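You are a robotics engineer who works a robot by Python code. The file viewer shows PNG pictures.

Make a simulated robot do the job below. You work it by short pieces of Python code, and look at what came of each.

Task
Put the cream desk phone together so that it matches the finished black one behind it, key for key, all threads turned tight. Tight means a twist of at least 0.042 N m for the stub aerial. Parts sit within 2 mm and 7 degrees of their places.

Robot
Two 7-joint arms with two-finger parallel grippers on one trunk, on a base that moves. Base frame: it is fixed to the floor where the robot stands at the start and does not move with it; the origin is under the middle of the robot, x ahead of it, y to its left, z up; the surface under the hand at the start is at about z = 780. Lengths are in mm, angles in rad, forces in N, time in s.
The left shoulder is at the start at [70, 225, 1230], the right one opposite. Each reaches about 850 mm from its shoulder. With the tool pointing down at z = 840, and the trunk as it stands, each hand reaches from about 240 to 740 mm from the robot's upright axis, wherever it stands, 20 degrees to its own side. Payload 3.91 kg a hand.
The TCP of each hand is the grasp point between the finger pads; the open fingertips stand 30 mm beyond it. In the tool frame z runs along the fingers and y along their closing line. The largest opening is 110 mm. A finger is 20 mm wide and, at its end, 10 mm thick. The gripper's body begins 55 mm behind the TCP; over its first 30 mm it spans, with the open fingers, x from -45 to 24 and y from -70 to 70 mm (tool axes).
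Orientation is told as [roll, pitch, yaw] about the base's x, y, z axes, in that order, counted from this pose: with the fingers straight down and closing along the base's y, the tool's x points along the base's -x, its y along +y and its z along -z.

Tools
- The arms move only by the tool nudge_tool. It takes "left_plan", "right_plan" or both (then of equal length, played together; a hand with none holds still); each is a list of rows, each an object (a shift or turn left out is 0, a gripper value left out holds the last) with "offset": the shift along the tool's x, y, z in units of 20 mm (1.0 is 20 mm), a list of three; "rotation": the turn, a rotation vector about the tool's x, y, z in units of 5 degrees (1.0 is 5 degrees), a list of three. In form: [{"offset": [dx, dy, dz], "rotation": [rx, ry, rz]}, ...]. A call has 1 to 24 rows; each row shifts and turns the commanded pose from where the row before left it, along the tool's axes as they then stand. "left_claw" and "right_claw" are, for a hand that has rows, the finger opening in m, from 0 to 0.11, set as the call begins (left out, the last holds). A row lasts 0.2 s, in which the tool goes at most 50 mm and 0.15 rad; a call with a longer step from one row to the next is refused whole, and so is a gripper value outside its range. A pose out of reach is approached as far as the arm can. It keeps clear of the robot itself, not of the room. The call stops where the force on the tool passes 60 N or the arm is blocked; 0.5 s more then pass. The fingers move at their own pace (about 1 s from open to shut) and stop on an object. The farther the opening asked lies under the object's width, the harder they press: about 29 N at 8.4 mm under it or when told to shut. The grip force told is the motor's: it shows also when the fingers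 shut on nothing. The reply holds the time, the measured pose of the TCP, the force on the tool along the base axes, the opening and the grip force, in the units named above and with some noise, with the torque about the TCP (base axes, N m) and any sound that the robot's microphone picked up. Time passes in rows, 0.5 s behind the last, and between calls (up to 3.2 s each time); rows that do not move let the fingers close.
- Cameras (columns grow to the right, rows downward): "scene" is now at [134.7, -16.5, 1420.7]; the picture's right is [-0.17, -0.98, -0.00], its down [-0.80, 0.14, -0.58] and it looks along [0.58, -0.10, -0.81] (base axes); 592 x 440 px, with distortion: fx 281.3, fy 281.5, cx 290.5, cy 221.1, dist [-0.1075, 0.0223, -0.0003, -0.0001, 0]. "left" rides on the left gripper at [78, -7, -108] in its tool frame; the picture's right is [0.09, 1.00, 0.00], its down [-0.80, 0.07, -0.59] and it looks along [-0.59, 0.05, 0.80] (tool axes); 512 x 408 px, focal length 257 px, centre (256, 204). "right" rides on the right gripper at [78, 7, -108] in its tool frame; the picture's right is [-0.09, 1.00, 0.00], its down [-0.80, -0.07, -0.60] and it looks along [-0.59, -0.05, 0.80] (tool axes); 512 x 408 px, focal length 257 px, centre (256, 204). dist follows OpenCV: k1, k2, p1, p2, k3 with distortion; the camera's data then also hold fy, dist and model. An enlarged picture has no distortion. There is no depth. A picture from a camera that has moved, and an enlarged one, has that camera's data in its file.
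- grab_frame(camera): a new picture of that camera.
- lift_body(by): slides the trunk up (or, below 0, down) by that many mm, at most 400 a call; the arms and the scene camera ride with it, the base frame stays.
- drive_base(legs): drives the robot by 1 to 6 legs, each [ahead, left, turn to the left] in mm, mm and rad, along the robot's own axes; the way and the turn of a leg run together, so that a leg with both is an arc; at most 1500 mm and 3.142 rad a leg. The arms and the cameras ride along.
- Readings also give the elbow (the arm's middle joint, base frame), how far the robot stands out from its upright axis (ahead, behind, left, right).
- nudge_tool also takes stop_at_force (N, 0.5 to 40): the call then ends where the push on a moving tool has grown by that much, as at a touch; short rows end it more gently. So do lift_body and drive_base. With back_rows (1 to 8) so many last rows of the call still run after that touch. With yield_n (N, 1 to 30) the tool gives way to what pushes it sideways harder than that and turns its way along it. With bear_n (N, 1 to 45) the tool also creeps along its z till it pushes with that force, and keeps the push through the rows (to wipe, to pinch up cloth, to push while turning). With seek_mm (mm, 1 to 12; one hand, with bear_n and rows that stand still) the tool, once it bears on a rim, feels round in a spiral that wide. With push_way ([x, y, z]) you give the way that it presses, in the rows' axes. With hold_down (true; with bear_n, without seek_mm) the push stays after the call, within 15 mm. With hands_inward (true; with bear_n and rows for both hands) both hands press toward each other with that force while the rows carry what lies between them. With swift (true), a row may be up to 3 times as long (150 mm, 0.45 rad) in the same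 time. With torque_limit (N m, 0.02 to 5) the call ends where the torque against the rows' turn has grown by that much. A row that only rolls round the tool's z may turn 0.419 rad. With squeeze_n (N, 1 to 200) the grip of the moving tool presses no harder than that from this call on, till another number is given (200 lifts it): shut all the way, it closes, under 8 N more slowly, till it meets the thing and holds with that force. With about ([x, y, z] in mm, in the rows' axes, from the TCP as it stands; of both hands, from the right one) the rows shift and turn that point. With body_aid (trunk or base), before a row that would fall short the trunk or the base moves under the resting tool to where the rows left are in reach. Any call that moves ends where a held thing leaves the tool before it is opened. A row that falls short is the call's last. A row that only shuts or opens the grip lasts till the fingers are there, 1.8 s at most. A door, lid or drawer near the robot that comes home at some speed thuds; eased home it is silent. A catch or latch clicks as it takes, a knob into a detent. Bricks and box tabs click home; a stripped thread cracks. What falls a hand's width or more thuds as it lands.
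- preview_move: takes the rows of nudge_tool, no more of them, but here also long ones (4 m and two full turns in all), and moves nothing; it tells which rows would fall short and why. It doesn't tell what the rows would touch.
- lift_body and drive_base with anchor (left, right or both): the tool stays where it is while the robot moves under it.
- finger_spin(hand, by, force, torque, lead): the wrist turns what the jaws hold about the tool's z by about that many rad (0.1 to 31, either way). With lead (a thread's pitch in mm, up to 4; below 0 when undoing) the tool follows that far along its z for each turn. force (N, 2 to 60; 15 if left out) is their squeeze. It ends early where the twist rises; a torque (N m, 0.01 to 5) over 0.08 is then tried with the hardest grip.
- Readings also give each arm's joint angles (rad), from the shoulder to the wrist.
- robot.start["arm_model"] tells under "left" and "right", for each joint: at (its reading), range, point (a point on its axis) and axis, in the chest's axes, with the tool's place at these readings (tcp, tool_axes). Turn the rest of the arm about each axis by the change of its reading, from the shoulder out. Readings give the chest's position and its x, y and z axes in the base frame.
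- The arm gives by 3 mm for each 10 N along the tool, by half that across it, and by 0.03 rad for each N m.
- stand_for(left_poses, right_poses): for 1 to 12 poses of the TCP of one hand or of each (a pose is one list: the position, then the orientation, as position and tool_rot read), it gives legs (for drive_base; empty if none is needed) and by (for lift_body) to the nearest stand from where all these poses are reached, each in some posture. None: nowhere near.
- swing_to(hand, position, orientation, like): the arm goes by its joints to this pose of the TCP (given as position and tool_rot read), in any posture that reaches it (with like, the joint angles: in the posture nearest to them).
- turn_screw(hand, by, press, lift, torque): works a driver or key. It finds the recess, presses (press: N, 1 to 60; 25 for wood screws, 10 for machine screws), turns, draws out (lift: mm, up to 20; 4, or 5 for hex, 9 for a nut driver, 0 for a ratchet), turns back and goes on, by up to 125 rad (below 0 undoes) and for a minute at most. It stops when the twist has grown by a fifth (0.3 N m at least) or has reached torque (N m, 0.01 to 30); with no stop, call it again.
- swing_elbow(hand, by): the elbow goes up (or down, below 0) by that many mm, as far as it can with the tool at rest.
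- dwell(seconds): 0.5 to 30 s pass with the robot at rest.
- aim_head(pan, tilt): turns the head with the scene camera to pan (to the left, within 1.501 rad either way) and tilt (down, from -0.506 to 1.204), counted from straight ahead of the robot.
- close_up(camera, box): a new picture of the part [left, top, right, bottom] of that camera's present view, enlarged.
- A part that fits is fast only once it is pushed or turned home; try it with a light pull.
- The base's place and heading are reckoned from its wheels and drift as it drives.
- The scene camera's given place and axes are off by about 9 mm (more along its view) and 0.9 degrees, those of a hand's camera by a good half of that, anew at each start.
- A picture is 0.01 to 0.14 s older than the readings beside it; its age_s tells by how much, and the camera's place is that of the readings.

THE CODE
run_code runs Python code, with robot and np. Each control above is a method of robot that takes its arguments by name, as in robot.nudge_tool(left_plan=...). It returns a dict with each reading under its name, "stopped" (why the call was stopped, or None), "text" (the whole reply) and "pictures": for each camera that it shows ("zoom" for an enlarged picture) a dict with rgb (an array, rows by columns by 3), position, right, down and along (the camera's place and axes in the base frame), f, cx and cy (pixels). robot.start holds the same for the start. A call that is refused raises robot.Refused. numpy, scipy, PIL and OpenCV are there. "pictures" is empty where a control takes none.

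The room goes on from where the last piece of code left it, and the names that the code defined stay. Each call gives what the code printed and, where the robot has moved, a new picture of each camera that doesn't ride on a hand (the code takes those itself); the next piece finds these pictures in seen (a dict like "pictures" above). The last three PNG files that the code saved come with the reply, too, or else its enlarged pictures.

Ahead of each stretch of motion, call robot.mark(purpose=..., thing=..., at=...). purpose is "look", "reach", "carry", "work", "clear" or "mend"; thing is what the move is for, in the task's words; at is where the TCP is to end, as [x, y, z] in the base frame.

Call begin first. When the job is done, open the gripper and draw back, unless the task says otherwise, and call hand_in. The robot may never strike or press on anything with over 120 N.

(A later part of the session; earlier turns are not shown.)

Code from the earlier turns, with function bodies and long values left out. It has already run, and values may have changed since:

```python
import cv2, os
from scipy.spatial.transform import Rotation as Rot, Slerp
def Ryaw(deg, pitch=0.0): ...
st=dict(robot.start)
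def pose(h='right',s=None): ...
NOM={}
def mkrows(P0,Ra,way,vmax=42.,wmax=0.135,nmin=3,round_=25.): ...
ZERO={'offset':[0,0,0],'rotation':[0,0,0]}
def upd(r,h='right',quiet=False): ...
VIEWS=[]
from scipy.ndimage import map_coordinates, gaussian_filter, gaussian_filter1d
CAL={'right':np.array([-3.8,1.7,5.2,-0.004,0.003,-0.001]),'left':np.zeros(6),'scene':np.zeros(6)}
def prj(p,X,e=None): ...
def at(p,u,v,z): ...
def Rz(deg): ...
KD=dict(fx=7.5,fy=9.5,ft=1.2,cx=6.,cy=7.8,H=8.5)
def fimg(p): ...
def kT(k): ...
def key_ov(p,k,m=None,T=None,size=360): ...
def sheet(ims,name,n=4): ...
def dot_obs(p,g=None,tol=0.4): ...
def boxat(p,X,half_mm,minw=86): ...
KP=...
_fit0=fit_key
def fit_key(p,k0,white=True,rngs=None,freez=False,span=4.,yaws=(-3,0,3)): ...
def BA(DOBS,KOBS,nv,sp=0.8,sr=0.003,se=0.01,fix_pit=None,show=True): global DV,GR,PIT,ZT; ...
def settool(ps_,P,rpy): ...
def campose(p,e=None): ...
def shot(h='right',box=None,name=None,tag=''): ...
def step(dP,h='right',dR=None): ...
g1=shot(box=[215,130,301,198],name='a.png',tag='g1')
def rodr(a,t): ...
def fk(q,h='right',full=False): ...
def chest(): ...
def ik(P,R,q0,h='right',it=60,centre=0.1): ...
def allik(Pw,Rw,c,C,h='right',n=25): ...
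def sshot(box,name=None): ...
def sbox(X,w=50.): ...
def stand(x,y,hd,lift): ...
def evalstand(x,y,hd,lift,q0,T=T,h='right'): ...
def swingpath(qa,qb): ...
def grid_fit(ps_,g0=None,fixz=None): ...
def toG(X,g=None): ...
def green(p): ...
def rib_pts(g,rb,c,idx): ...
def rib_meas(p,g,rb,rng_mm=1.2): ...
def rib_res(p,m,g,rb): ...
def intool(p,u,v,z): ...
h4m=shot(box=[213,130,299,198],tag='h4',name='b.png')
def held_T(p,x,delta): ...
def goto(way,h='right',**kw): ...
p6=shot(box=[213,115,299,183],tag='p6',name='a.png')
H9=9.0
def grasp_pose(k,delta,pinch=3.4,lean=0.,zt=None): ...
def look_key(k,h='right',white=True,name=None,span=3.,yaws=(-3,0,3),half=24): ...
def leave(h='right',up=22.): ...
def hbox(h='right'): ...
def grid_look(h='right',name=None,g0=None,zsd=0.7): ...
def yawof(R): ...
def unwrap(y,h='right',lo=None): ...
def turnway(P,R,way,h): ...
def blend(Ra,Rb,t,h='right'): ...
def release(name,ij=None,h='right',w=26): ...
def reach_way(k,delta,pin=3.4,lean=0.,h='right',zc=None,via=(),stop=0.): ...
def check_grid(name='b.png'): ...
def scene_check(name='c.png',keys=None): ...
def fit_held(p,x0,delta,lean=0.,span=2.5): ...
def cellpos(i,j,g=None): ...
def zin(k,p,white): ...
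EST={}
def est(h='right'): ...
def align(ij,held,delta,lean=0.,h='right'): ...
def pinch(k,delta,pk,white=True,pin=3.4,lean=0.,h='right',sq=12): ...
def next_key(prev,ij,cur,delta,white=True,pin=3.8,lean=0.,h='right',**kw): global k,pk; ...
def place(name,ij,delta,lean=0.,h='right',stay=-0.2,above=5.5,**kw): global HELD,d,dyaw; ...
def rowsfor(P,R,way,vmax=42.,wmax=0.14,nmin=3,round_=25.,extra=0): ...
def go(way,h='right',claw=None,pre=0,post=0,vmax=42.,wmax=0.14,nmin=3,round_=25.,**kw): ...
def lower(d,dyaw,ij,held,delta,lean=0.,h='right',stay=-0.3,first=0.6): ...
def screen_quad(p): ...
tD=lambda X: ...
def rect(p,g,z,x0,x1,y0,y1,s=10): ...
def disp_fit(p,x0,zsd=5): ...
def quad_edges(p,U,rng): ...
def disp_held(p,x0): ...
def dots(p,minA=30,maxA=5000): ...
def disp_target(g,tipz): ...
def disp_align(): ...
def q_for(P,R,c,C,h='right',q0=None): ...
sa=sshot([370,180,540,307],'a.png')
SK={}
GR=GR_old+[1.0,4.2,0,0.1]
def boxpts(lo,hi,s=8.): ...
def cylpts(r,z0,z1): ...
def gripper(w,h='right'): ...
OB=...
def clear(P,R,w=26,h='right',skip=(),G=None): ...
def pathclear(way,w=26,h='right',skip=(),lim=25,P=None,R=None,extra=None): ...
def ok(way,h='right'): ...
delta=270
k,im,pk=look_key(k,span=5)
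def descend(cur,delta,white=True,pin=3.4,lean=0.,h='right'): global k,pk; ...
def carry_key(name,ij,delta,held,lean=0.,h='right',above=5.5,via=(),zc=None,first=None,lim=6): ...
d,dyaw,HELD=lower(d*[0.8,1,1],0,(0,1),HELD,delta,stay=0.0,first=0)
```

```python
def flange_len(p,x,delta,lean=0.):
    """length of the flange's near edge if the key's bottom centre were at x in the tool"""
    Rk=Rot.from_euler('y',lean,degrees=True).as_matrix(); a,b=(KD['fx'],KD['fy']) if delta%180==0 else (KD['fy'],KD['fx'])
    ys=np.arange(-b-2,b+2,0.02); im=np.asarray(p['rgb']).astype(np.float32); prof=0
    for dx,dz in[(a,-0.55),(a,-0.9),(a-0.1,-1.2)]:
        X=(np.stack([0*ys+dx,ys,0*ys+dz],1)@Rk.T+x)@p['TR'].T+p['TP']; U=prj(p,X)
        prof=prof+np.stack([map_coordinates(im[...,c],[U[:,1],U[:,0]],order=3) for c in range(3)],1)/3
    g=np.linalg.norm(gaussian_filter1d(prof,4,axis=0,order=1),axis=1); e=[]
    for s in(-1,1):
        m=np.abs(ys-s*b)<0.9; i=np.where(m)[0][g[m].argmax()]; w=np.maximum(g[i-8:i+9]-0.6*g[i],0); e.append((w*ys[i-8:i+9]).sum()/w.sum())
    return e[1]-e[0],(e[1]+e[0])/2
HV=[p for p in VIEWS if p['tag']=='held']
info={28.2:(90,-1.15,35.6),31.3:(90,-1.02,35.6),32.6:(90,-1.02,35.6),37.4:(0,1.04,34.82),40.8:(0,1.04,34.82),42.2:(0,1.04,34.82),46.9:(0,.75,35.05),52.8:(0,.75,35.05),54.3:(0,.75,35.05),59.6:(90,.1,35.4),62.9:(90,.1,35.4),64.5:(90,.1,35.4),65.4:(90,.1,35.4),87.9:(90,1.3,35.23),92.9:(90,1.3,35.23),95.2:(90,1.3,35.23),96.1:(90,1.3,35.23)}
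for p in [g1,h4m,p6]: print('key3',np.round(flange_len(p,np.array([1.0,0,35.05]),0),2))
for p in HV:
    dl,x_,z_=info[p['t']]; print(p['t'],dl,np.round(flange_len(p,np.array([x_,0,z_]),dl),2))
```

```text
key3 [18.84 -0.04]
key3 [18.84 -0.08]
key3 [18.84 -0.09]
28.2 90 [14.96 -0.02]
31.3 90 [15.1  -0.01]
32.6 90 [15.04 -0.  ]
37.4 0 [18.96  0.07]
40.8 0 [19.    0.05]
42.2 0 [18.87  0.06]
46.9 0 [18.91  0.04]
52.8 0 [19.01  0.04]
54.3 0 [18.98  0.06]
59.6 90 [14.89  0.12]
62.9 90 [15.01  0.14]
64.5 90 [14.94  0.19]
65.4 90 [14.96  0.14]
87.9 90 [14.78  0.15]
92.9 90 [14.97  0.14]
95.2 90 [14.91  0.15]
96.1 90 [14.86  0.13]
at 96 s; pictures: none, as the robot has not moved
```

```python
GR[:3]=[431.95,-137.95,810.0]; GR[3]=-4.58; ZT=781.0
for n in KP: KP[n][2]=ZT
print(np.array([at(sa,u,v,ZT+z) for u,v,z in[(293,198,28),(359,208,28),(368,262,28),(292,252,28),(165,176,20),(165,240,20),(123,210,20),(210,210,20),(215,203,15),(285,212,15)]]).round(0))
del OB['bracket']; OB['block']=((680,-652,780),(27,29,32),-3); OB['ring']=((688,-522,780),(32,32,26),0); OB['barm']=((684,-590,780),(18,36,22),-3)
def reach(prev,ij,cur,delta,white=True,pin=4.0,lean=0.,h='right',via=(),zc=None,stop=0.,w=26,lim=6,skip=(),down=35,dry=False):
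    global k,pk
    k=KP[cur]; P,R=pose(h); Pg,Rg=grasp_pose(k,delta,pin,lean); zc=zc or P[2]+24
    way=[(np.array([P[0],P[1],min(zc,P[2]+30)]),None)]+[(np.array(v,float),None) if len(v)==3 else v for v in via]+[(Pg+[0,0,stop+down],Rg),(Pg+[0,0,stop],Rg)]
    way=turnway(P,R,way,h); c_=pathclear(way,w,h,skip=('keys','phone')+tuple(skip)); print('   at the grasp',{n:round(v) for n,v in clear(Pg,Rg,w,h).items() if v<25}); good=ok(way,h) and min(c_.values())>lim
    if dry: return good
    assert good
    if prev: release(prev,ij,h,w)
    robot.mark(purpose='reach',thing='key '+cur,at=Pg.tolist()); goto(way,h,**({} if prev else {'claw':w}))
    k,im,pk=look_key(k,h,white=white,span=5); KP[cur]=k; return im
cur='7'; delta=180
im=reach('key 2',(0,1),cur,delta,via=[(640,-310,885),(725,-520,885)],stop=14); n7=shot(name='b.png',tag='n7'); sheet([im],'a.png'); scene_check()
```

```text
[[ 706. -628.  809.]
 [ 704. -679.  809.]
 [ 653. -674.  809.]
 [ 653. -617.  809.]
 [ 718. -530.  801.]
 [ 654. -523.  801.]
 [ 678. -492.  801.]
 [ 689. -563.  801.]
 [ 700. -571.  796.]
 [ 700. -627.  796.]]
   clearance {'stud': 21, 'block': 19, 'barm': 12}
   at the grasp {'block': 18, 'barm': 6}
t 100.8 right [741.1, -608.5, 831.7] [   0.11   -0.06 -130.75] w 26.1 grip 0.1 F [0.6, 0.3, 1.4] q [ 1.57  1.16 -2.08  1.29 -1.07  0.13 -1.93] STOP: None
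    ["right joints allow a turn about the tool's z of: [5.061, -1.222]"]
   err [3.79 1.03 1.7 ]
   key [ 739.99 -608.25  781.     48.62] moved [ 2.68  1.28  0.   -0.42] res 0.083 n 43
    3 (0, 2) off [-0.01  0.29] 0.5 0.1
    key 1 (0, 0) off [0.26 0.18] 1.1 0.07
    key MUTE (2, 3) off [0.13 0.02] 0.9 0.08
    key * (3, 0) off [ 0.06 -0.  ] 0.7 0.1
    key 9 (2, 2) off [ 0.07 -0.01] 0.1 0.08
    key 2 (0, 1) off [0.3  0.07] 0.3 0.1
at 101 s; pictures: scene, b.png, a.png, c.png
```

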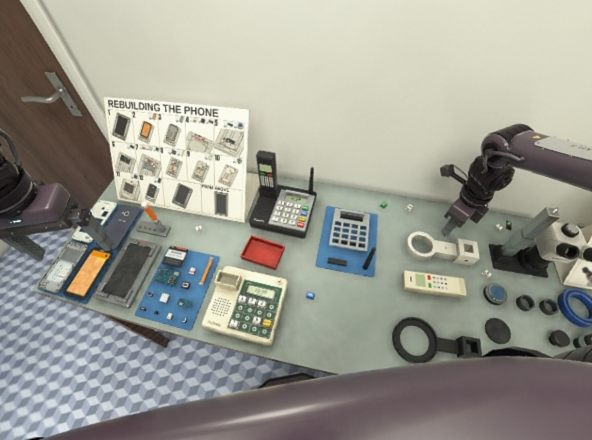

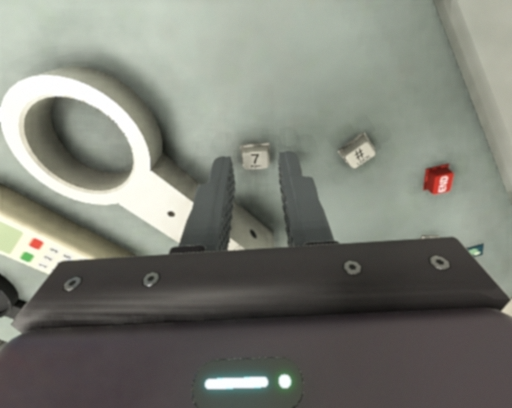

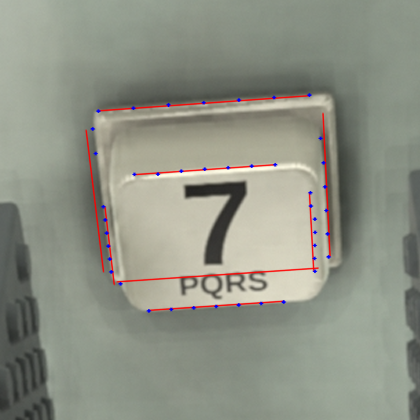

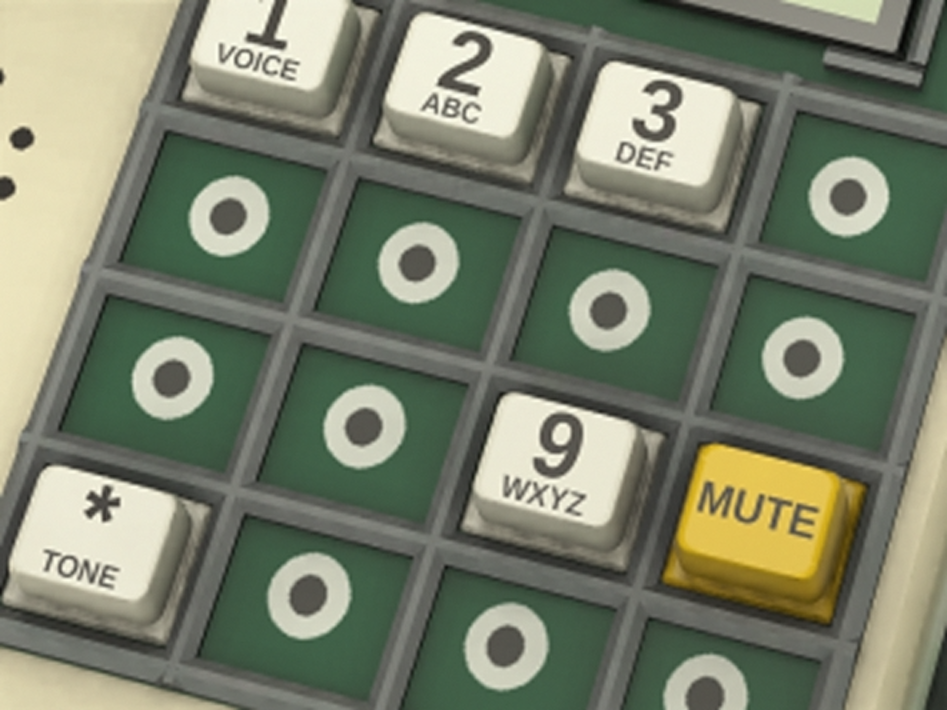

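```python
def keyness(p,white):
    key='_k%d'%white
    if key not in p:
        im=gaussian_filter(np.asarray(p['rgb']).astype(np.float32),(1.2,1.2,0)); L=im.mean(2)+20
        if white: v=np.clip((im[...,0]-im[...,1])/L,-0.07,0.03)*1200
        else: v=np.clip((im.max(2)-im.min(2))/L,0.1,0.45)*350
        p[key]=np.repeat(v[...,None],3,2)
    return dict(p,rgb=p[key],_f=p[key])
def sil_fit(p,k0,white,span,yaws,step=0.25):
    """outline of the key against the table, from colour alone"""
    q=keyness(p,white); im=q['rgb'][...,0]; c,_=campose(p); xs=np.arange(-span,span+.01,step); DX,DY=np.meshgrid(xs,xs); D=np.stack([DX.ravel(),DY.ravel(),0*DX.ravel()],1); best=(-1e9,None)
    sc=p['f']/((np.array(k0[:3])-c)@campose(p)[1][:,2])
    from shapely.geometry import MultiPoint
    return None
def outline(p,k):
    t,R=kT(k); fx,fy,cx,cy,H=KD['fx'],KD['fy'],KD['cx']+.05,KD['cy']+.1,KD['H']
    F=np.array([(a*fx,b*fy,z) for a in(1,-1) for b in(1,-1) for z in(0,1.2)]); r=2.0
    Cc=np.array([(a*(cx-r)+r*np.cos(w),b*(cy-r)+r*np.sin(w),z) for a in(1,-1) for b in(1,-1) for w in np.linspace(0,2*np.pi,12,endpoint=False) for z in(1.2,H-0.1)])
    hs=[cv2.convexHull(prj(p,X@R.T+t).astype(np.float32))[:,0] for X in(F,Cc)]; pts=[];ns=[]
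    for i,hh in enumerate(hs):
        ctr=hh.mean(0)
        for a,b in zip(hh,np.roll(hh,-1,0)):
            L=np.linalg.norm(b-a); n=np.array([(b-a)[1],-(b-a)[0]])/max(L,1e-6); n*=np.sign(n@(a-ctr)); m=int(L/4)
            for s in(np.arange(m)+.5)/max(m,1):
                u=a+s*(b-a)
                if cv2.pointPolygonTest(hs[1-i][:,None],(float(u[0]),float(u[1])),True)<-1: pts.append(u); ns.append(n)
    return np.array(pts),np.array(ns)
def sil_fit(p,k0,white,span,yaws,step=0.2):
    im=keyness(p,white)['rgb'][...,0]; c,Rc=campose(p); sc=p['f']/((np.array(k0[:3])-c)@Rc[:,2]); best=(-1e9,None)
    xs=np.arange(-span,span+.01,step); DX,DY=np.meshgrid(xs,xs); D=np.stack([DX.ravel(),DY.ravel(),0*DX.ravel()],1); ctr=np.array(k0[:3])+[0,0,4]; dU=prj(p,ctr+D)-prj(p,ctr)
    for dy in yaws:
        k=np.array(k0,float)+[0,0,0,dy]; U,N=outline(p,k); v=0
        for o in(0.35,0.8):
            A=U[None]+dU[:,None]-N*o*sc; B=U[None]+dU[:,None]+N*o*sc
            v=v+(map_coordinates(im,[A[...,1],A[...,0]],order=1,mode='nearest')-map_coordinates(im,[B[...,1],B[...,0]],order=1,mode='nearest')).mean(1)
        i=v.argmax()
        if v[i]>best[0]: best=(v[i],k+np.r_[D[i],0])
    return best[1]
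def fit_key(p,k0,white=True,rngs=None,freez=False,span=4.,yaws=(-4,-2,0,2,4)):
    k=sil_fit(p,k0,white,span,yaws,0.4); k=sil_fit(p,k,white,0.6,(-1,0,1),0.1)
    return _fit0(p,k,white=white if white else None,rngs=(0.35,0.3),freez=freez)
def look_key(k,h='right',white=True,name=None,span=3.,yaws=(-4,-2,0,2,4),half=24):
    p0={'hand':h}; p0['TP'],p0['TR']=pose(h)
    p=shot(h,box=boxat(p0,np.array(k[:3])+[0,0,4],half),tag='key')
    k2,m,r_=fit_key(p,k,white=white,span=span,yaws=yaws); print('   key',k2.round(2),'moved',(k2-k).round(2),'res',round(r_,3),'n',len(m[0]))
    return k2,key_ov(p,k2,m,size=420),p
def zin(k,p,white):
    kz=_fit0(p,k,white=white if white else None,rngs=(0.3,0.3),freez=True)[0]; return kz[2]-(0.8 if white else 0)
k,im,pk=look_key(k); KP['7']=k; print(zin(k,pk,True))
k1,im1,_=look_key(KP['#'],span=5); k2,im2,_=look_key(KP['END'],white=False,span=5)
sheet([im,im1,im2],'a.png'); pw=shot(box=[380,0,512,260],name='b.png',tag='wall')
```

```text
key [ 740.67 -608.85  781.     48.85] moved [ 0.67 -0.6   0.    0.23] res 0.072 n 44
783.0259959209366
   key [ 789.09 -653.28  781.     86.6 ] moved [ 3.45  0.5   0.   -0.01] res 0.06 n 49
   key [ 816.51 -711.9   781.    150.72] moved [3.18 0.52 0.   0.48] res 0.069 n 44
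at 101 s; pictures: a.png, b.png
```

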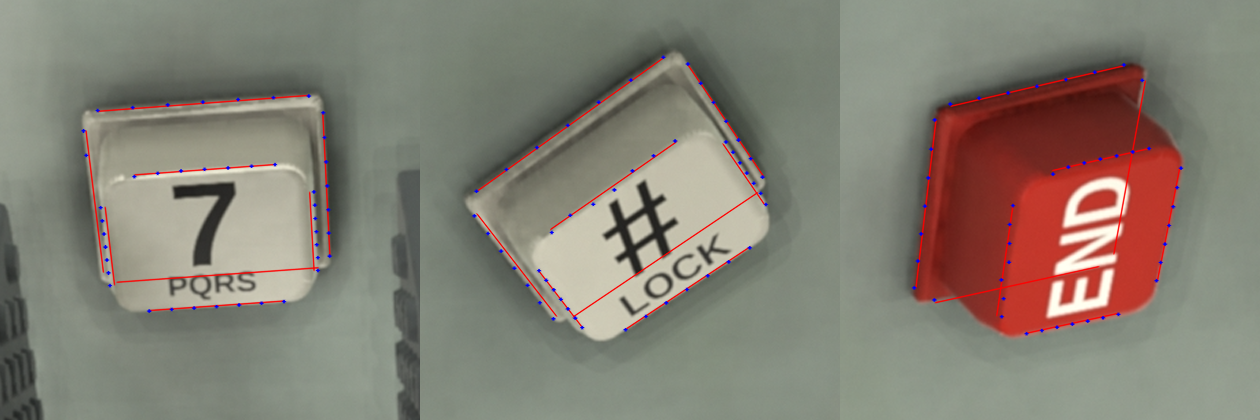

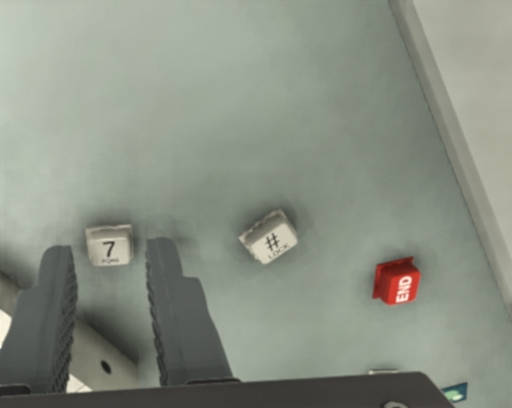

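```python
SH=np.array([3.3,0.5,0,0]); FAR={n:SK[n].copy() for n in SK}; KP['#']=k1-SH*0.4; KP['END']=k2-SH*0.4
def z_by_len(p,x,delta,lean=0.):
    """shift along the line of sight that gives the flange its true length"""
    L,_=flange_len(p,x,delta,lean); L0=18.93 if delta%180==0 else 14.97; c=NOM[p['hand']][0]+CAL[p['hand']][:3]
    return (x-c)*(L0/L-1)
def pinch(k,delta,pk,white=True,pin=4.0,lean=0.,h='right',sq=12,dz_prior=0.):
    P,R=pose(h); x=R.T@(np.array(k[:3])-P); s_=R@z_by_len(pk,x,delta,lean); k2=np.array(k,float); k2[:3]+=np.clip(s_[2]*0.45+dz_prior,-1.5,1.5)*s_/s_[2]
    Pg,Rg=grasp_pose(k2,delta,pin,lean); d=Pg-P; xh=R[:,0]*[1,1,0]; xh/=np.linalg.norm(xh)
    if abs(d@xh)<1.0: d=d-xh*(d@xh)
    if abs(d[2])<0.35: d[2]=0
    dR=Rg if np.degrees(Rot.from_matrix(R.T@Rg).magnitude())>1 else None
    upd(robot.nudge_tool(**{h+'_plan':[step(d,h,dR),ZERO,ZERO,ZERO],h+'_claw':0.0},squeeze_n=sq),h,quiet=True)
    P1,R1=pose(h); za=k2[2]-(P[2]+d[2]); zb_=k[2]-P1[2]; zz=0.6*za+0.4*zb_
    x0=R1.T@np.r_[k2[:2]-(P+d)[:2],zz]; x0[1]=0
    print('   length says table at',round(k[2]+s_[2],2),'correct',d.round(2),'w',st[h+'_width'],'grip',st[h+'_finger_force'],'za,zb',round(za,2),round(zb_,2),'t',st['t'])
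    p=shot(h,box=hbox(h),tag='held'); x,im,y=fit_held(p,x0,delta,lean); s2=z_by_len(p,x,delta,lean)
    # the side shift since the closing also tells of height
    c=NOM[h][0]+CAL[h][:3]; u=(x-c)/np.linalg.norm(x-c); xe=Rot.from_euler('y',lean,degrees=True).as_matrix()[:,0]; sl=-((x-x0)@xe)/(u@xe)
    sh=0.35*np.clip(s2@u,-3,3)+0.15*np.clip(sl,-3,3); x=x+sh*u; x[1]=0; print('   along sight: by length',round(s2@u,2),'by side shift',round(sl,2),'-> held',x.round(2))
    EST[h]=0.5*(P+d)+0.5*P1; return x,im
def descend(cur,delta,white=True,pin=4.0,lean=0.,h='right'):
    global k,pk
    Pg,Rg=grasp_pose(k,delta,pin,lean); EST[h]=pose(h)[0]; goto([(Pg,Rg)],h,nmin=4)
    k,im,pk=look_key(k,h,white=white,span=3); KP[cur]=k; return im
print(z_by_len(pk,pose()[1].T@(k[:3]-pose()[0]),delta))
im=descend(cur,delta); HELD,im2=pinch(k,delta,pk); sheet([im,im2],'a.png')
```

```text
[-0.769 -0.064  1.568]
t 102.5 right [740.2, -608.5, 816.9] [   0.06    0.11 -131.26] w 26.1 grip 0.1 F [1.3, 0.2, 1.0] q [ 1.53  1.14 -2.08  1.26 -1.03  0.14 -1.92] STOP: None
    ["right joints allow a turn about the tool's z of: [5.061, -1.222]"]
   err [-0.47  0.35  0.9 ]
   key [ 739.29 -609.16  781.     48.86] moved [-1.38 -0.3   0.    0.  ] res 0.055 n 44
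   length says table at 779.66 correct [-1.15 -0.89 -1.5 ] w 15.9 grip 11.7 za,zb -35.0 -34.4 t 103.8
   held [-0.    0.   34.76] tilt,twist [ 1.41 -0.03] res 0.067 10
   along sight: by length 10.46 by side shift -0.0 -> held [-0.5   0.   35.68]
at 104 s; pictures: scene, a.png
```

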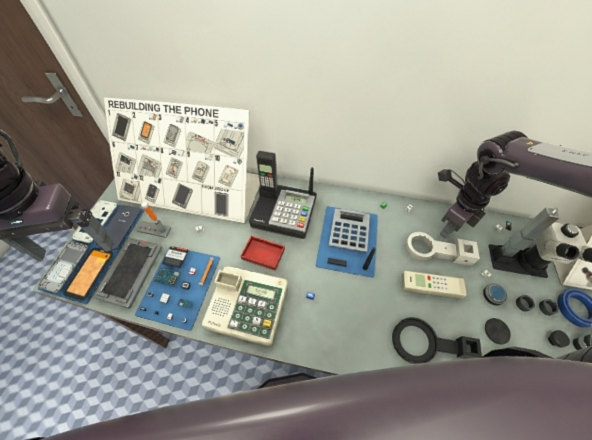

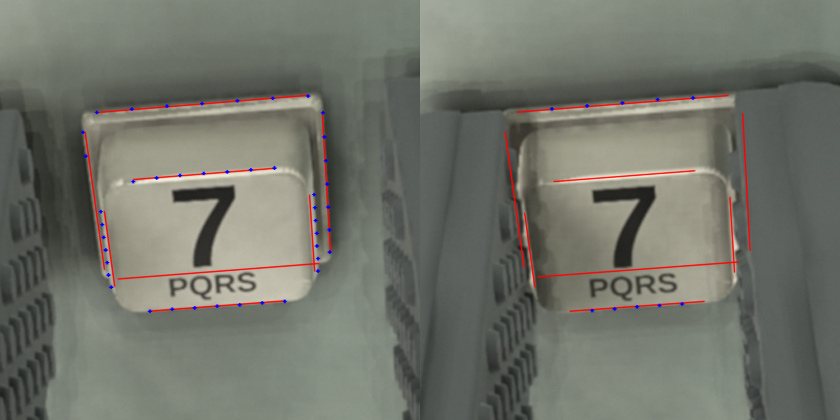

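```python
HELD=np.array([-0.1,0,34.95])
def grasp_pose(k,delta,pinch=3.4,lean=0.,zt=None):
    R=Ryaw(k[3]+delta,-lean); zt=k[2] if zt is None else zt
    xl=(1.3 if delta%180==0 else 0.3) if lean==0 else 7.0
    tip=np.array([k[0],k[1],zt+H9-pinch+(0 if lean==0 else (10-xl)*np.sin(np.radians(lean)))])
    return tip-R@np.array([xl,0,30.]),R
_zl=z_by_len
def z_by_len(p,x,delta,lean=0.):
    s=_zl(p,x,delta,lean); return s if np.linalg.norm(s)<4.5 else s*1e-3
def settle(ij,delta,lean=0.,h='right',stay=0.0,tol=0.6):
    global HELD,d,dyaw
    if not(np.abs(d[:2]).max()<4 and -10<d[2]<-2 and abs(dyaw)<2.5): print('NOT LOWERED'); return
    d,dyaw,HELD=lower(d*[0.92,0.92,1],dyaw,ij,HELD,delta,lean,h,stay)
carry_key('key 7',(2,0),delta,HELD,zc=880,via=[(715,-500),(655,-320)],above=6.)
d,dyaw,HELD=align((2,0),HELD,delta); settle((2,0),delta)
```

```text
clearance {'wall': 23, 'block': 19, 'barm': 11}
t 108.7 right [424.2, -103.6, 848.1] [ -0.17   0.17 175.5 ] w 15.9 grip 11.0 F [-0.1, 0.0, 0.3] q [ 1.52 -0.06 -1.92  1.68 -1.23 -0.09  0.58] STOP: None
    ["right joints allow a turn about the tool's z of: [2.443, -2.967]"]
   err [-0.43 -0.16 -3.55]
   grid [ 432.36 -138.38  809.21   -4.62] vs [ 0.41 -0.43 -0.79 -0.04] sd [0.05 0.04 0.12 0.05] dots 4 rib pts 46 res 0.25
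   held [ 0.03  0.   34.95] tilt,twist [ 2.22 -0.04] res 0.166 10
   to seat [ 0.68 -0.35 -3.24] yaw -0.12
   lowered [ 423.7 -104.2  845.9] [0.5, -0.2, 0.7] no touch 110.2
   grid [ 431.68 -137.95  809.72   -4.6 ] vs [-0.27 -0.   -0.28 -0.02] sd [0.04 0.04 0.1  0.04] dots 5 rib pts 67 res 0.4
   held [-0.13  0.   34.95] tilt,twist [ 1.54 -0.02] res 0.073 10
   to seat [ 0.54  0.67 -0.53] yaw -0.1
at 110 s; pictures: scene, a.png
```

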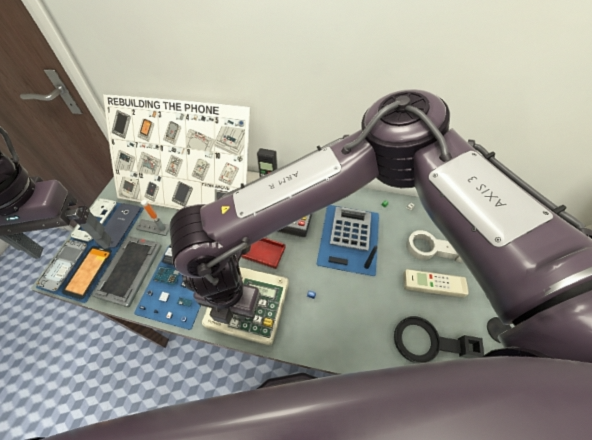

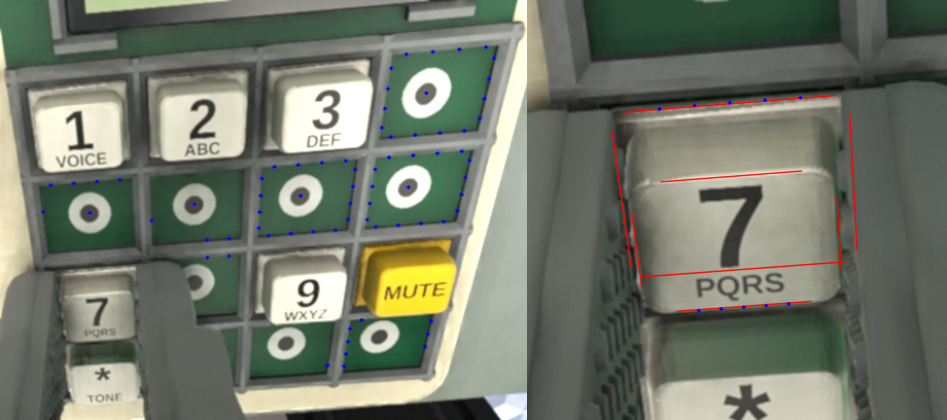

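```python
for n in('8','CALL'): KP[n]=SK[n]+[2,0.3,0,0]; KP[n][2]=ZT
for n in('4','0'): KP[n]=SK[n]+[1.5,0.3,0,0]; KP[n][2]=ZT
for n,dl in(('8',90),('CALL',90),('END',180),('#',180),('4',90),('4',0),('0',90),('0',270),('0',180)):
    for lean in(0,10,15,20,25,30):
        Pg,Rg=grasp_pose(KP[n],dl,4.5,lean); print(n,dl,lean,round(yawof(Rg)),{a:round(v) for a,v in clear(Pg,Rg,24).items() if v<20})
```

```text
8 90 0 -37 {'wall': -11}
8 90 10 -37 {'wall': -3}
8 90 15 -37 {'wall': 4}
8 90 20 -37 {'wall': 10}
8 90 25 -37 {'wall': 17}
8 90 30 -37 {'wall': 18}
CALL 90 0 -38 {'wall': -5}
CALL 90 10 -38 {'wall': 3}
CALL 90 15 -38 {'wall': 10}
CALL 90 20 -38 {'wall': 17}
CALL 90 25 -38 {}
CALL 90 30 -38 {}
END 180 0 -29 {'wall': -24}
END 180 10 -29 {'wall': -15}
END 180 15 -29 {'wall': -7}
END 180 20 -29 {'wall': 1}
END 180 25 -29 {'wall': 7}
END 180 30 -29 {'wall': 8}
# 180 0 -93 {'wall': 4}
# 180 10 -93 {'wall': 4}
# 180 15 -93 {'wall': 4}
# 180 20 -93 {'wall': 4}
# 180 25 -93 {'wall': 4}
# 180 30 -93 {'wall': 4}
4 90 0 44 {'wall': 2, 'scope': -55}
4 90 10 44 {'wall': 8, 'column': 15, 'scope': -65}
4 90 15 44 {'wall': 13, 'column': 9, 'scope': -64}
4 90 20 44 {'wall': 18, 'column': 3, 'scope': -64}
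4 90 25 44 {'column': 1, 'scope': -64}
4 90 30 44 {'column': 1, 'scope': -64}
4 0 0 -46 {'wall': 3, 'scope': -21}
4 0 10 -46 {'wall': 10, 'column': 11, 'scope': -21}
4 0 15 -46 {'wall': 16, 'column': 0, 'scope': -16}
4 0 20 -46 {'column': -7, 'scope': -11}
4 0 25 -46 {'column': -8, 'scope': -5}
4 0 30 -46 {'column': -12, 'scope': 0}
0 90 0 -136 {'column': -1, 'mirror': 3}
0 90 10 -136 {'column': -2, 'mirror': -2}
0 90 15 -136 {'column': -2, 'mirror': -1}
0 90 20 -136 {'column': -2, 'mirror': -1}
0 90 25 -136 {'column': 2, 'mirror': -1, 'block': 18}
0 90 30 -136 {'column': 8, 'mirror': 0, 'block': 16}
0 270 0 44 {'column': -2, 'mirror': 4}
0 270 10 44 {'column': -2, 'mirror': 7, 'block': 20}
0 270 15 44 {'column': -2, 'mirror': 6}
0 270 20 44 {'column': -1, 'mirror': 5}
0 270 25 44 {'column': 4, 'mirror': 3}
0 270 30 44 {'column': 9, 'mirror': 2}
0 180 0 -46 {'column': 2, 'mirror': -5, 'block': 6}
0 180 10 -46 {'column': 18, 'mirror': -2, 'block': 5}
0 180 15 -46 {'mirror': -3, 'block': 6}
0 180 20 -46 {'mirror': -3, 'block': 5}
0 180 25 -46 {'mirror': -3, 'block': 5}
0 180 30 -46 {'mirror': -4, 'block': 5}
at 110 s; pictures: none, as the robot has not moved
```

```python
cur='8'; delta=90; lean=20.; Pg,Rg=grasp_pose(KP[cur],delta,4.8,lean)
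via=[(660,-300,890),(Pg+[-28,20,62],Rg)]
im=reach('key 7',(2,0),cur,delta,pin=4.8,lean=lean,via=via,stop=13,w=24,down=25)
n8=shot(name='b.png',tag='n8'); sheet([im],'a.png'); scene_check()
```

```text
clearance {'wall': 10, 'cradle': 23, 'stud': 23}
   at the grasp {'wall': 10}
t 116.8 right [810.3, -511.3, 831.0] [  0.   -20.05 -37.13] w 23.9 grip 0.1 F [-1.2, 0.3, 0.2] q [ 1.33  0.93 -1.7   1.25 -1.12 -0.38  2.86] STOP: None
    ["right joints allow a turn about the tool's z of: [0.175, -6.109]"]
   err [-1.65 -0.48  1.19]
   key [ 812.37 -512.22  781.   -126.54] moved [-2.5   0.83  0.    0.94] res 0.084 n 44
    3 (0, 2) off [-0.06  0.3 ] 0.1 0.1
    key 1 (0, 0) off [0.27 0.14] 0.6 0.07
    key MUTE (2, 3) off [0.12 0.07] 0.4 0.06
    key * (3, 0) off [ 0.06 -0.01] 0.3 0.08
    key 9 (2, 2) off [0.11 0.02] 0.3 0.11
    key 2 (0, 1) off [0.26 0.07] -0.1 0.13
    key 7 (2, 0) off [0.05 0.37] 0.4 0.11
at 117 s; pictures: scene, b.png, a.png, c.png
```

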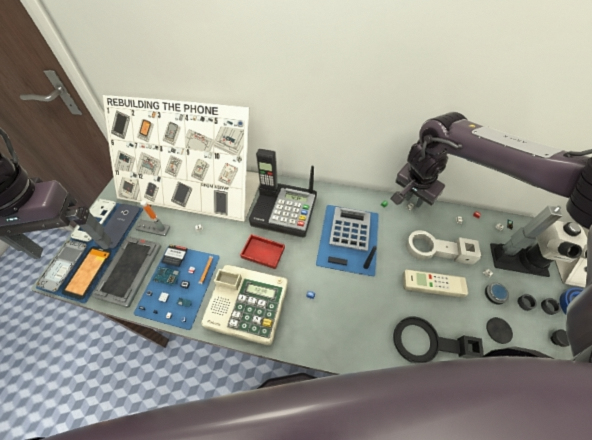

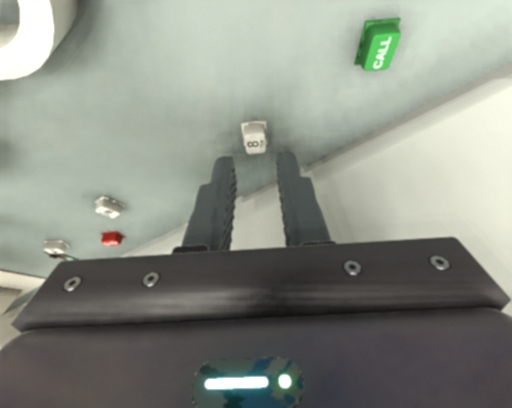

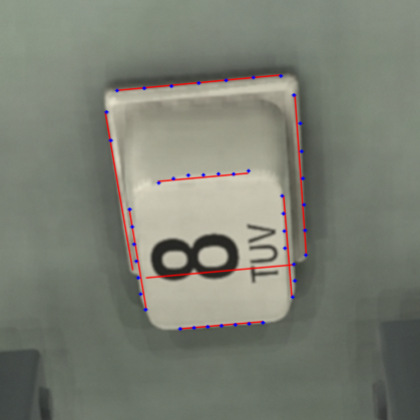

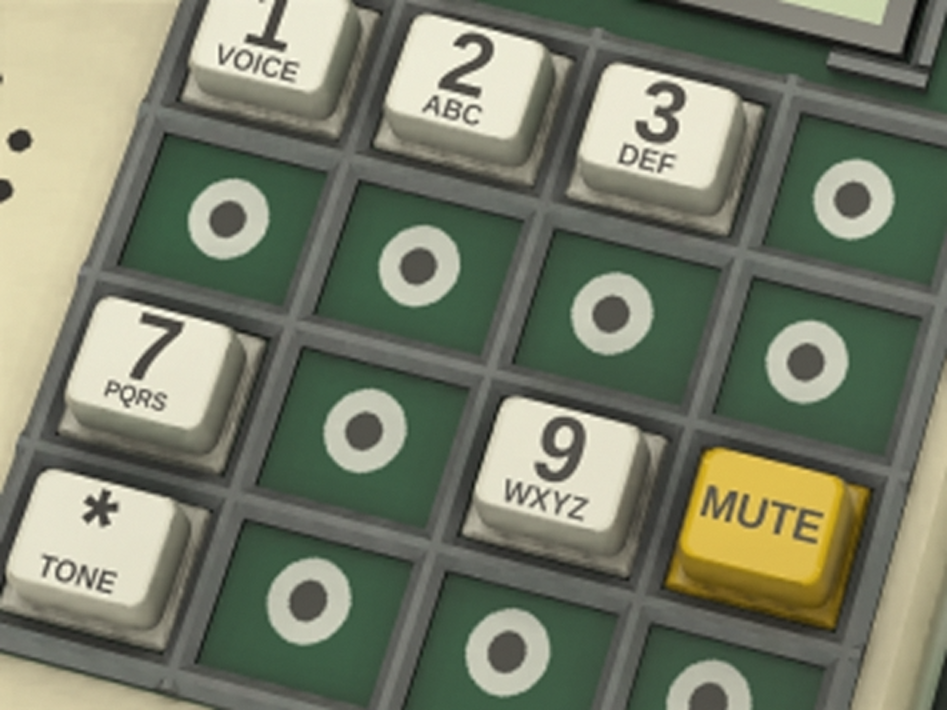

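```python
kc,imc,_=look_key(KP['CALL'],white=False,span=5); KP['CALL']=kc
shot(box=[0,190,140,330],name='b.png')
print('len',pose()[1]@z_by_len(pk,pose()[1].T@(k[:3]-pose()[0]),delta,lean))
im=descend(cur,delta,pin=4.8,lean=lean); HELD,im2=pinch(k,delta,pk,pin=4.8,lean=lean); sheet([imc,im,im2],'a.png')
```

```text
key [ 810.35 -437.06  781.   -127.49] moved [-2.56  0.29 -0.    0.14] res 0.08 n 44
len [ 1.466 -1.235 -2.146]
t 118.1 right [810.7, -509.6, 816.2] [ -0.29 -20.   -36.78] w 23.9 grip 0.0 F [-0.2, 0.1, -0.3] q [ 1.3   0.91 -1.7   1.23 -1.09 -0.38  2.85] STOP: None
    ["right joints allow a turn about the tool's z of: [0.175, -6.109]"]
   err [ 1.29  0.43 -0.61]
   key [ 814.2  -512.14  781.   -127.21] moved [ 1.83  0.09  0.   -0.67] res 0.111 n 45
   length says table at 779.5 correct [ 1.1  -0.76  0.  ] w 11.9 grip 11.0 za,zb -35.87 -35.1 t 119.4
   held [ 8.32  0.   34.83] tilt,twist [-1.69  1.32] res 0.034 10
   along sight: by length 0.7 by side shift -0.72 -> held [ 8.26  0.   34.95]
at 119 s; pictures: scene, b.png, a.png
```

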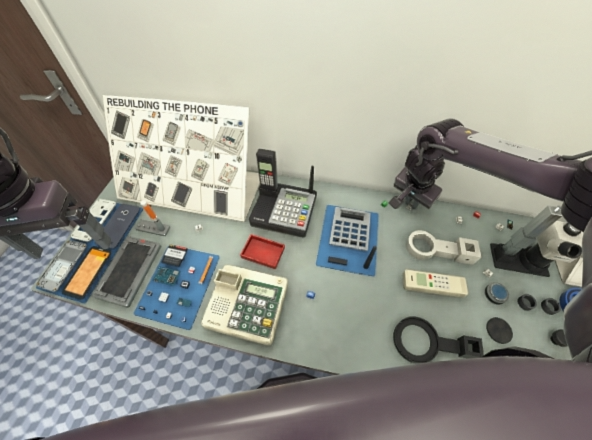

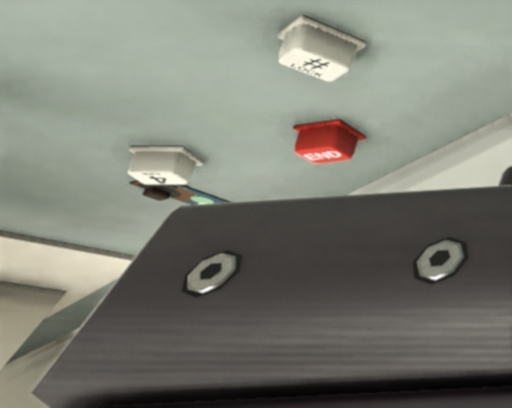

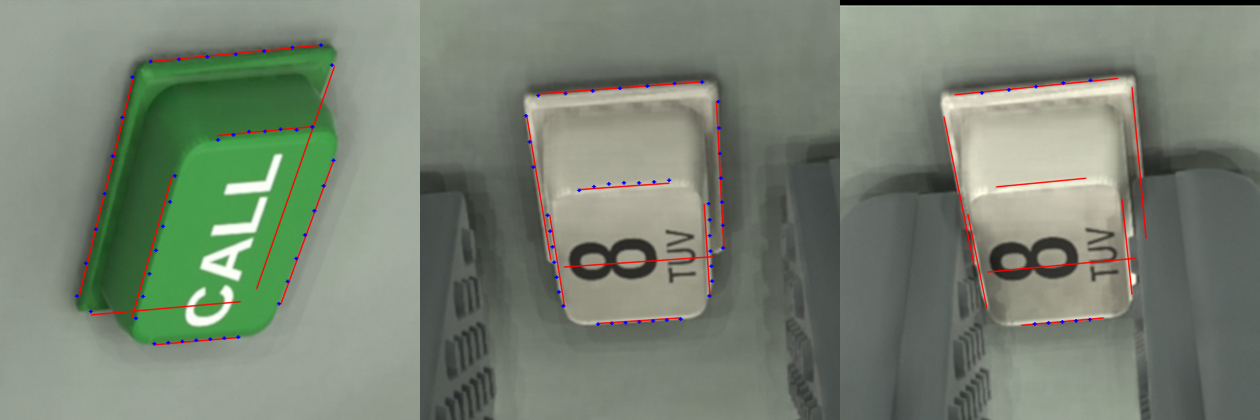

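```python
def align(ij,held,delta,lean=0.,h='right'):
    g,im=grid_look(h); p=shot(h,box=hbox(h) if lean==0 else [213,112,299,180],tag='held'); x,imh,y=fit_held(p,held,delta,lean,span=0.6); P,R=pose(h)
    x=0.5*(x+held) if np.abs(x-held).max()<0.5 else x
    EST[h]=P-(cellpos(*ij,g)-cellpos(*ij))
    d=cellpos(*ij,g)-(P+R@x); dyaw=(g[3]+delta-yawof(R)-y[2]+180)%360-180; print('   to seat',d.round(2),'yaw',round(dyaw,2),'len shift',z_by_len(p,x,delta,lean).round(1))
    sheet([cv2.resize(im,(int(420*im.shape[1]/im.shape[0]),420)),imh],'a.png'); return d,dyaw,x
P,R=pose()
carry_key('key 8',(2,1),delta,HELD,lean=lean,zc=882,first=[(P+[0,0,14],R),(P+[-30,20,66],None)],via=[(660,-300)],above=7.)
d,dyaw,HELD=align((2,1),HELD,delta,lean)
```

```text
clearance {'wall': 13}
t 123.6 right [424.0, -130.6, 854.1] [  0.34 -20.    85.2 ] w 11.8 grip 11.0 F [0.1, -0.5, 0.4] q [ 1.34  0.34 -1.82  2.02 -1.03 -0.49  1.96] STOP: None
    ["right joints allow a turn about the tool's z of: [1.222, -4.887]"]
   err [ 1.64 -0.13  0.73]
   grid [ 432.59 -139.48  808.73   -4.58] vs [ 0.64 -1.53 -1.27 -0.  ] sd [0.04 0.06 0.1  0.05] dots 5 rib pts 29 res 0.35
   held [ 8.42  0.   34.9 ] tilt,twist [-0.27 -0.23] res 0.021 10
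   to seat [-0.8  -1.34 -9.  ] yaw 0.33 len shift [ 0.3  0.  -0.6]
at 124 s; pictures: scene, a.png
```

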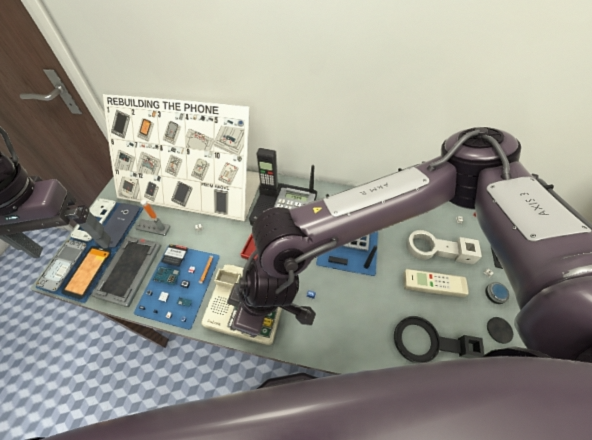

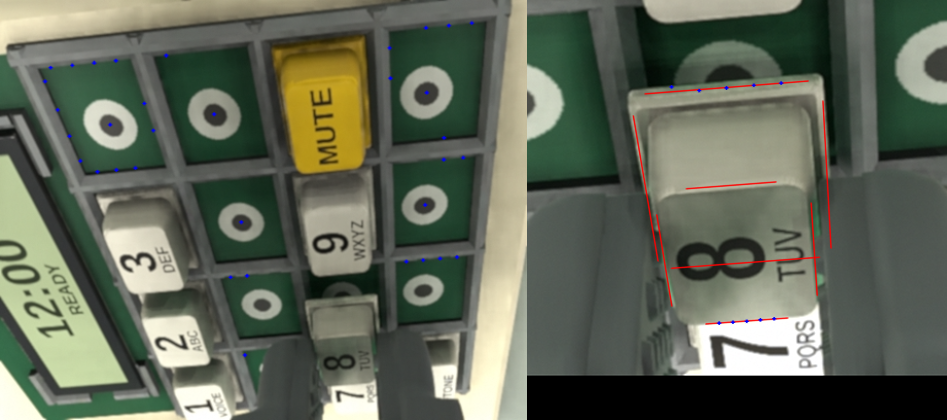

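```python
def lower(d,dyaw,ij,held,delta,lean=0.,h='right',stay=-0.3,first=0.6):
    P,R=pose(h); dz=d[2]+stay; rows=[]
    if dz<-5.5: first=-dz-4.2
    first=min(first,max(0,-dz)); n=max(1,int(np.ceil((-dz-first)/1.0)))
    Rn=Rz(dyaw)@R if abs(dyaw)>0.5 else None
    dl=np.array([d[0],d[1],-first])+(0 if Rn is None else (R-Rn)@held)
    rows=[step(dl,h,Rn)] if first<2.5 else [step(dl*[1,1,.5],h,Rn),step([0,0,dl[2]/2],h)]
    rows+=[step([0,0,(dz+first)/n],h)]*n
    r=upd(robot.nudge_tool(**{h+'_plan':rows},stop_at_force=3),h,quiet=True); print('   lowered',pose(h)[0],r[h+'_force'],'touch' if r['stopped'] else 'no touch',r['t'])
    return align(ij,held,delta,lean,h)
settle((2,1),delta,lean)
```

```text
lowered [ 421.5 -131.5  846. ] [-0.6, 1.7, 0.8] no touch 125.7
   grid [ 430.67 -139.17  809.31   -4.69] vs [-1.28 -1.22 -0.69 -0.11] sd [0.04 0.07 0.11 0.06] dots 4 rib pts 13 res 0.33
   held [ 8.24 -0.   34.96] tilt,twist [-0.    0.13] res 0.013 5
   to seat [-0.11 -0.24 -0.32] yaw -0.03 len shift [-0. -0.  0.]
at 126 s; pictures: scene, a.png
```

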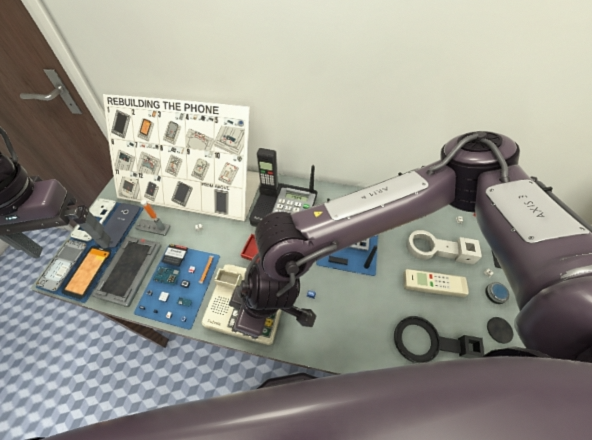

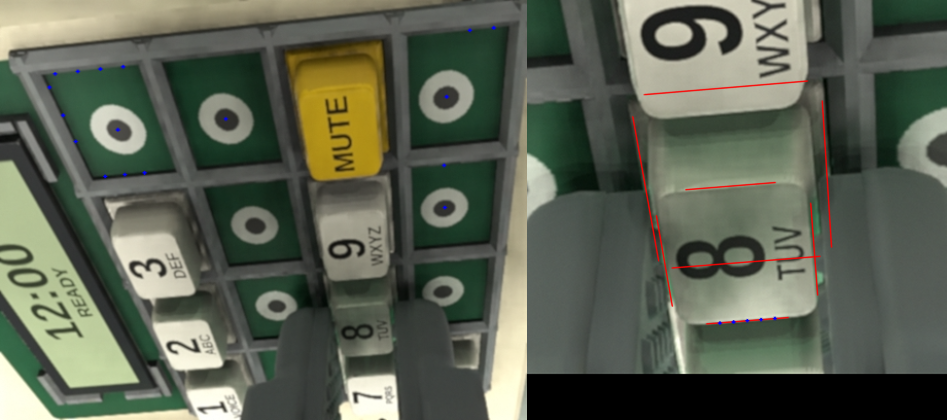

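```python
cur='CALL'; delta=90; lean=18.; KP[cur]=0.5*(KP[cur]+SK[cur])+[0.5,0,0,0]; KP[cur][2]=ZT; Pg,Rg=grasp_pose(KP[cur],delta,4.2,lean)
via=[(640,-270,890),(Pg+[-28,20,66],Rg)]
im=reach('key 8',(2,1),cur,delta,white=False,pin=4.2,lean=lean,via=via,stop=0,w=22,down=35)
scene_check(); HELD,im2=pinch(k,delta,pk,white=False,pin=4.2,lean=lean); sheet([im,im2],'a.png')
```

```text
clearance {'wall': 16, 'stud': 22}
   at the grasp {'wall': 16}
t 131.0 right [760.3, -390.8, 884.9] [  0.11 -18.33 -28.93] w 21.8 grip 0.0 F [0.7, -0.4, 0.4] q [ 1.22  0.8  -1.35  1.47 -1.46 -0.55  3.02] STOP: None
    ['right hand out of reach, approached as far as the arm can: row 17 (row 17: joint 5, 7 at its end (1 is at the shoulder); short by 28.0 mm and 0.14 rad)', "right joints allow a turn about the tool's z of: [0.0, -6.283]"]
   err [-48.76  44.96  67.48]
   key [ 812.01 -436.79  781.   -128.23] moved [ 0.87  0.56  0.   -0.67] res 0.136 n 49
    3 (0, 2) off [-0.08  0.33] 0.2 0.09
    key 1 (0, 0) off [0.26 0.16] 0.7 0.06
    key MUTE (2, 3) off [0.08 0.1 ] 0.4 0.08
    key * (3, 0) off [ 0.04 -0.03] 0.3 0.09
    key 9 (2, 2) off [0.1  0.03] 0.2 0.1
    key 2 (0, 1) off [0.27 0.07] 0.1 0.12
    key 7 (2, 0) off [0.04 0.38] 0.4 0.12
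    key 8 (2, 1) off [0.17 0.06] 0.6 0.11
Traceback (most recent call last):
  File "code94", line 5, in <module>
    scene_check(); HELD,im2=pinch(k,delta,pk,white=False,pin=4.2,lean=lean); sheet([im,im2],'a.png')
                            ~~~~~^^^^^^^^^^^^^^^^^^^^^^^^^^^^^^^^^^^^^^^^^^
  File "code87", line 13, in pinch
    upd(robot.nudge_tool(**{h+'_plan':[step(d,h,dR),ZERO,ZERO,ZERO],h+'_claw':0.0},squeeze_n=sq),h,quiet=True)
        ~~~~~~~~~~~~~~~~^^^^^^^^^^^^^^^^^^^^^^^^^^^^^^^^^^^^^^^^^^^^^^^^^^^^^^^^^^^^^^^^^^^^^^^^
Refused: row 1 steps farther than a row can; nothing moved
at 131 s; pictures: scene, c.png
```

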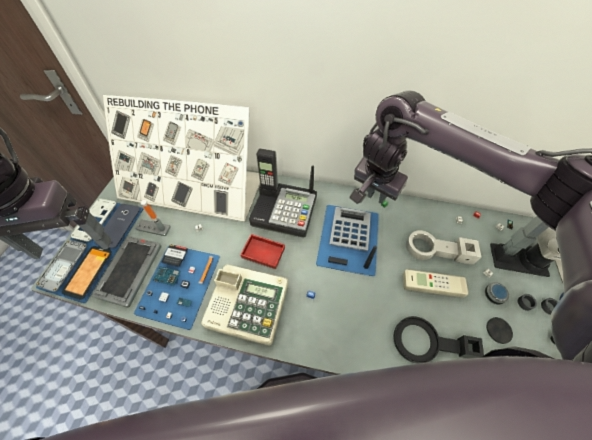

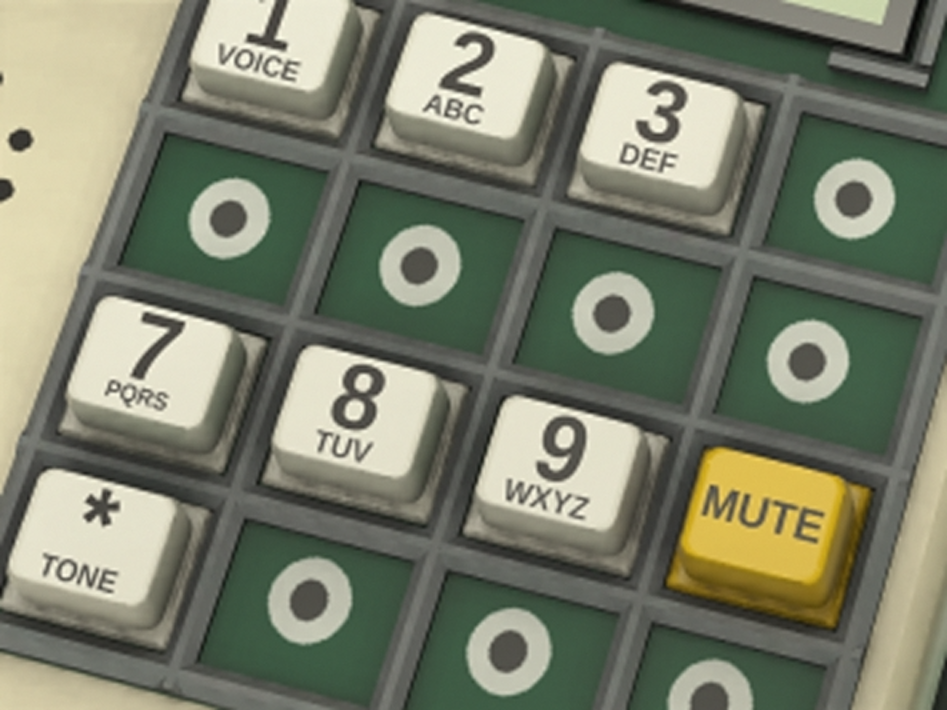

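```python
_pinch2=pinch
def pinch(k,delta,pk,white=True,pin=4.0,lean=0.,h='right',**kw):
    e=grasp_pose(k,delta,pin,lean)[0]-pose(h)[0]; assert np.linalg.norm(e)<5.5,('not at the key',e)
    return _pinch2(k,delta,pk,white,pin,lean,h,**kw)
c,C=chest(); q=np.array(st['right_joint angles']); Pg,Rg=grasp_pose(k,delta,4.2,lean); P,R=pose()
for cen in(0.0,0.1):
    qq=q.copy()
    for t in np.linspace(0.2,1,5):
        qq,e,mg=ik(C.T@(P+(Pg-P)*t-c),C.T@Slerp([0,1],Rot.from_matrix([R,Rg]))(t).as_matrix(),qq,it=15,centre=cen); print(cen,qq.round(2),round(e,1),round(mg,2),(C@fk(qq,full=True)[3][3]+c).round(0))
way=[(Pg+[-8,6,42],blend(R,Rg,0.5)),(Pg+[0,0,20],Rg),(Pg,Rg)]; print(robot.preview_move(right_plan=mkrows(P,R,way,vmax=15))['text']); pathclear(way,22); print(st['right_elbow'])
```

```text
0.0 [ 1.19  0.79 -1.33  1.37 -1.42 -0.57  2.96] 0.0 0.04 [ 538. -594. 1154.]
0.0 [ 1.16  0.78 -1.32  1.31 -1.38 -0.57  2.92] 0.0 0.08 [ 538. -592. 1149.]
0.0 [ 1.15  0.76 -1.33  1.23 -1.33 -0.57  2.89] 0.0 0.11 [ 538. -588. 1145.]
0.0 [ 1.15  0.74 -1.36  1.16 -1.28 -0.55  2.86] 0.0 0.14 [ 540. -583. 1143.]
0.0 [ 1.16  0.72 -1.4   1.08 -1.23 -0.51  2.84] 0.0 0.16 [ 542. -576. 1142.]
0.1 [ 1.18  0.79 -1.32  1.37 -1.42 -0.57  2.96] 0.0 0.04 [ 538. -594. 1153.]
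0.1 [ 1.09  0.76 -1.2   1.29 -1.41 -0.64  2.89] 0.0 0.05 [ 533. -591. 1135.]
0.1 [ 1.    0.73 -1.06  1.21 -1.4  -0.73  2.8 ] 0.0 0.06 [ 527. -586. 1115.]
0.1 [ 0.82  0.64 -0.7   1.11 -1.4  -0.96  2.61] 0.0 0.07 [ 511. -571. 1075.]
0.1 [ 0.54  0.4  -0.1   1.14 -1.06 -1.4   1.99] 0.0 0.4 [ 464. -532. 1007.]
every row is in reach
   clearance {'wall': 14}
[539.6, -600.3, 1162.3]
at 131 s; pictures: scene
```

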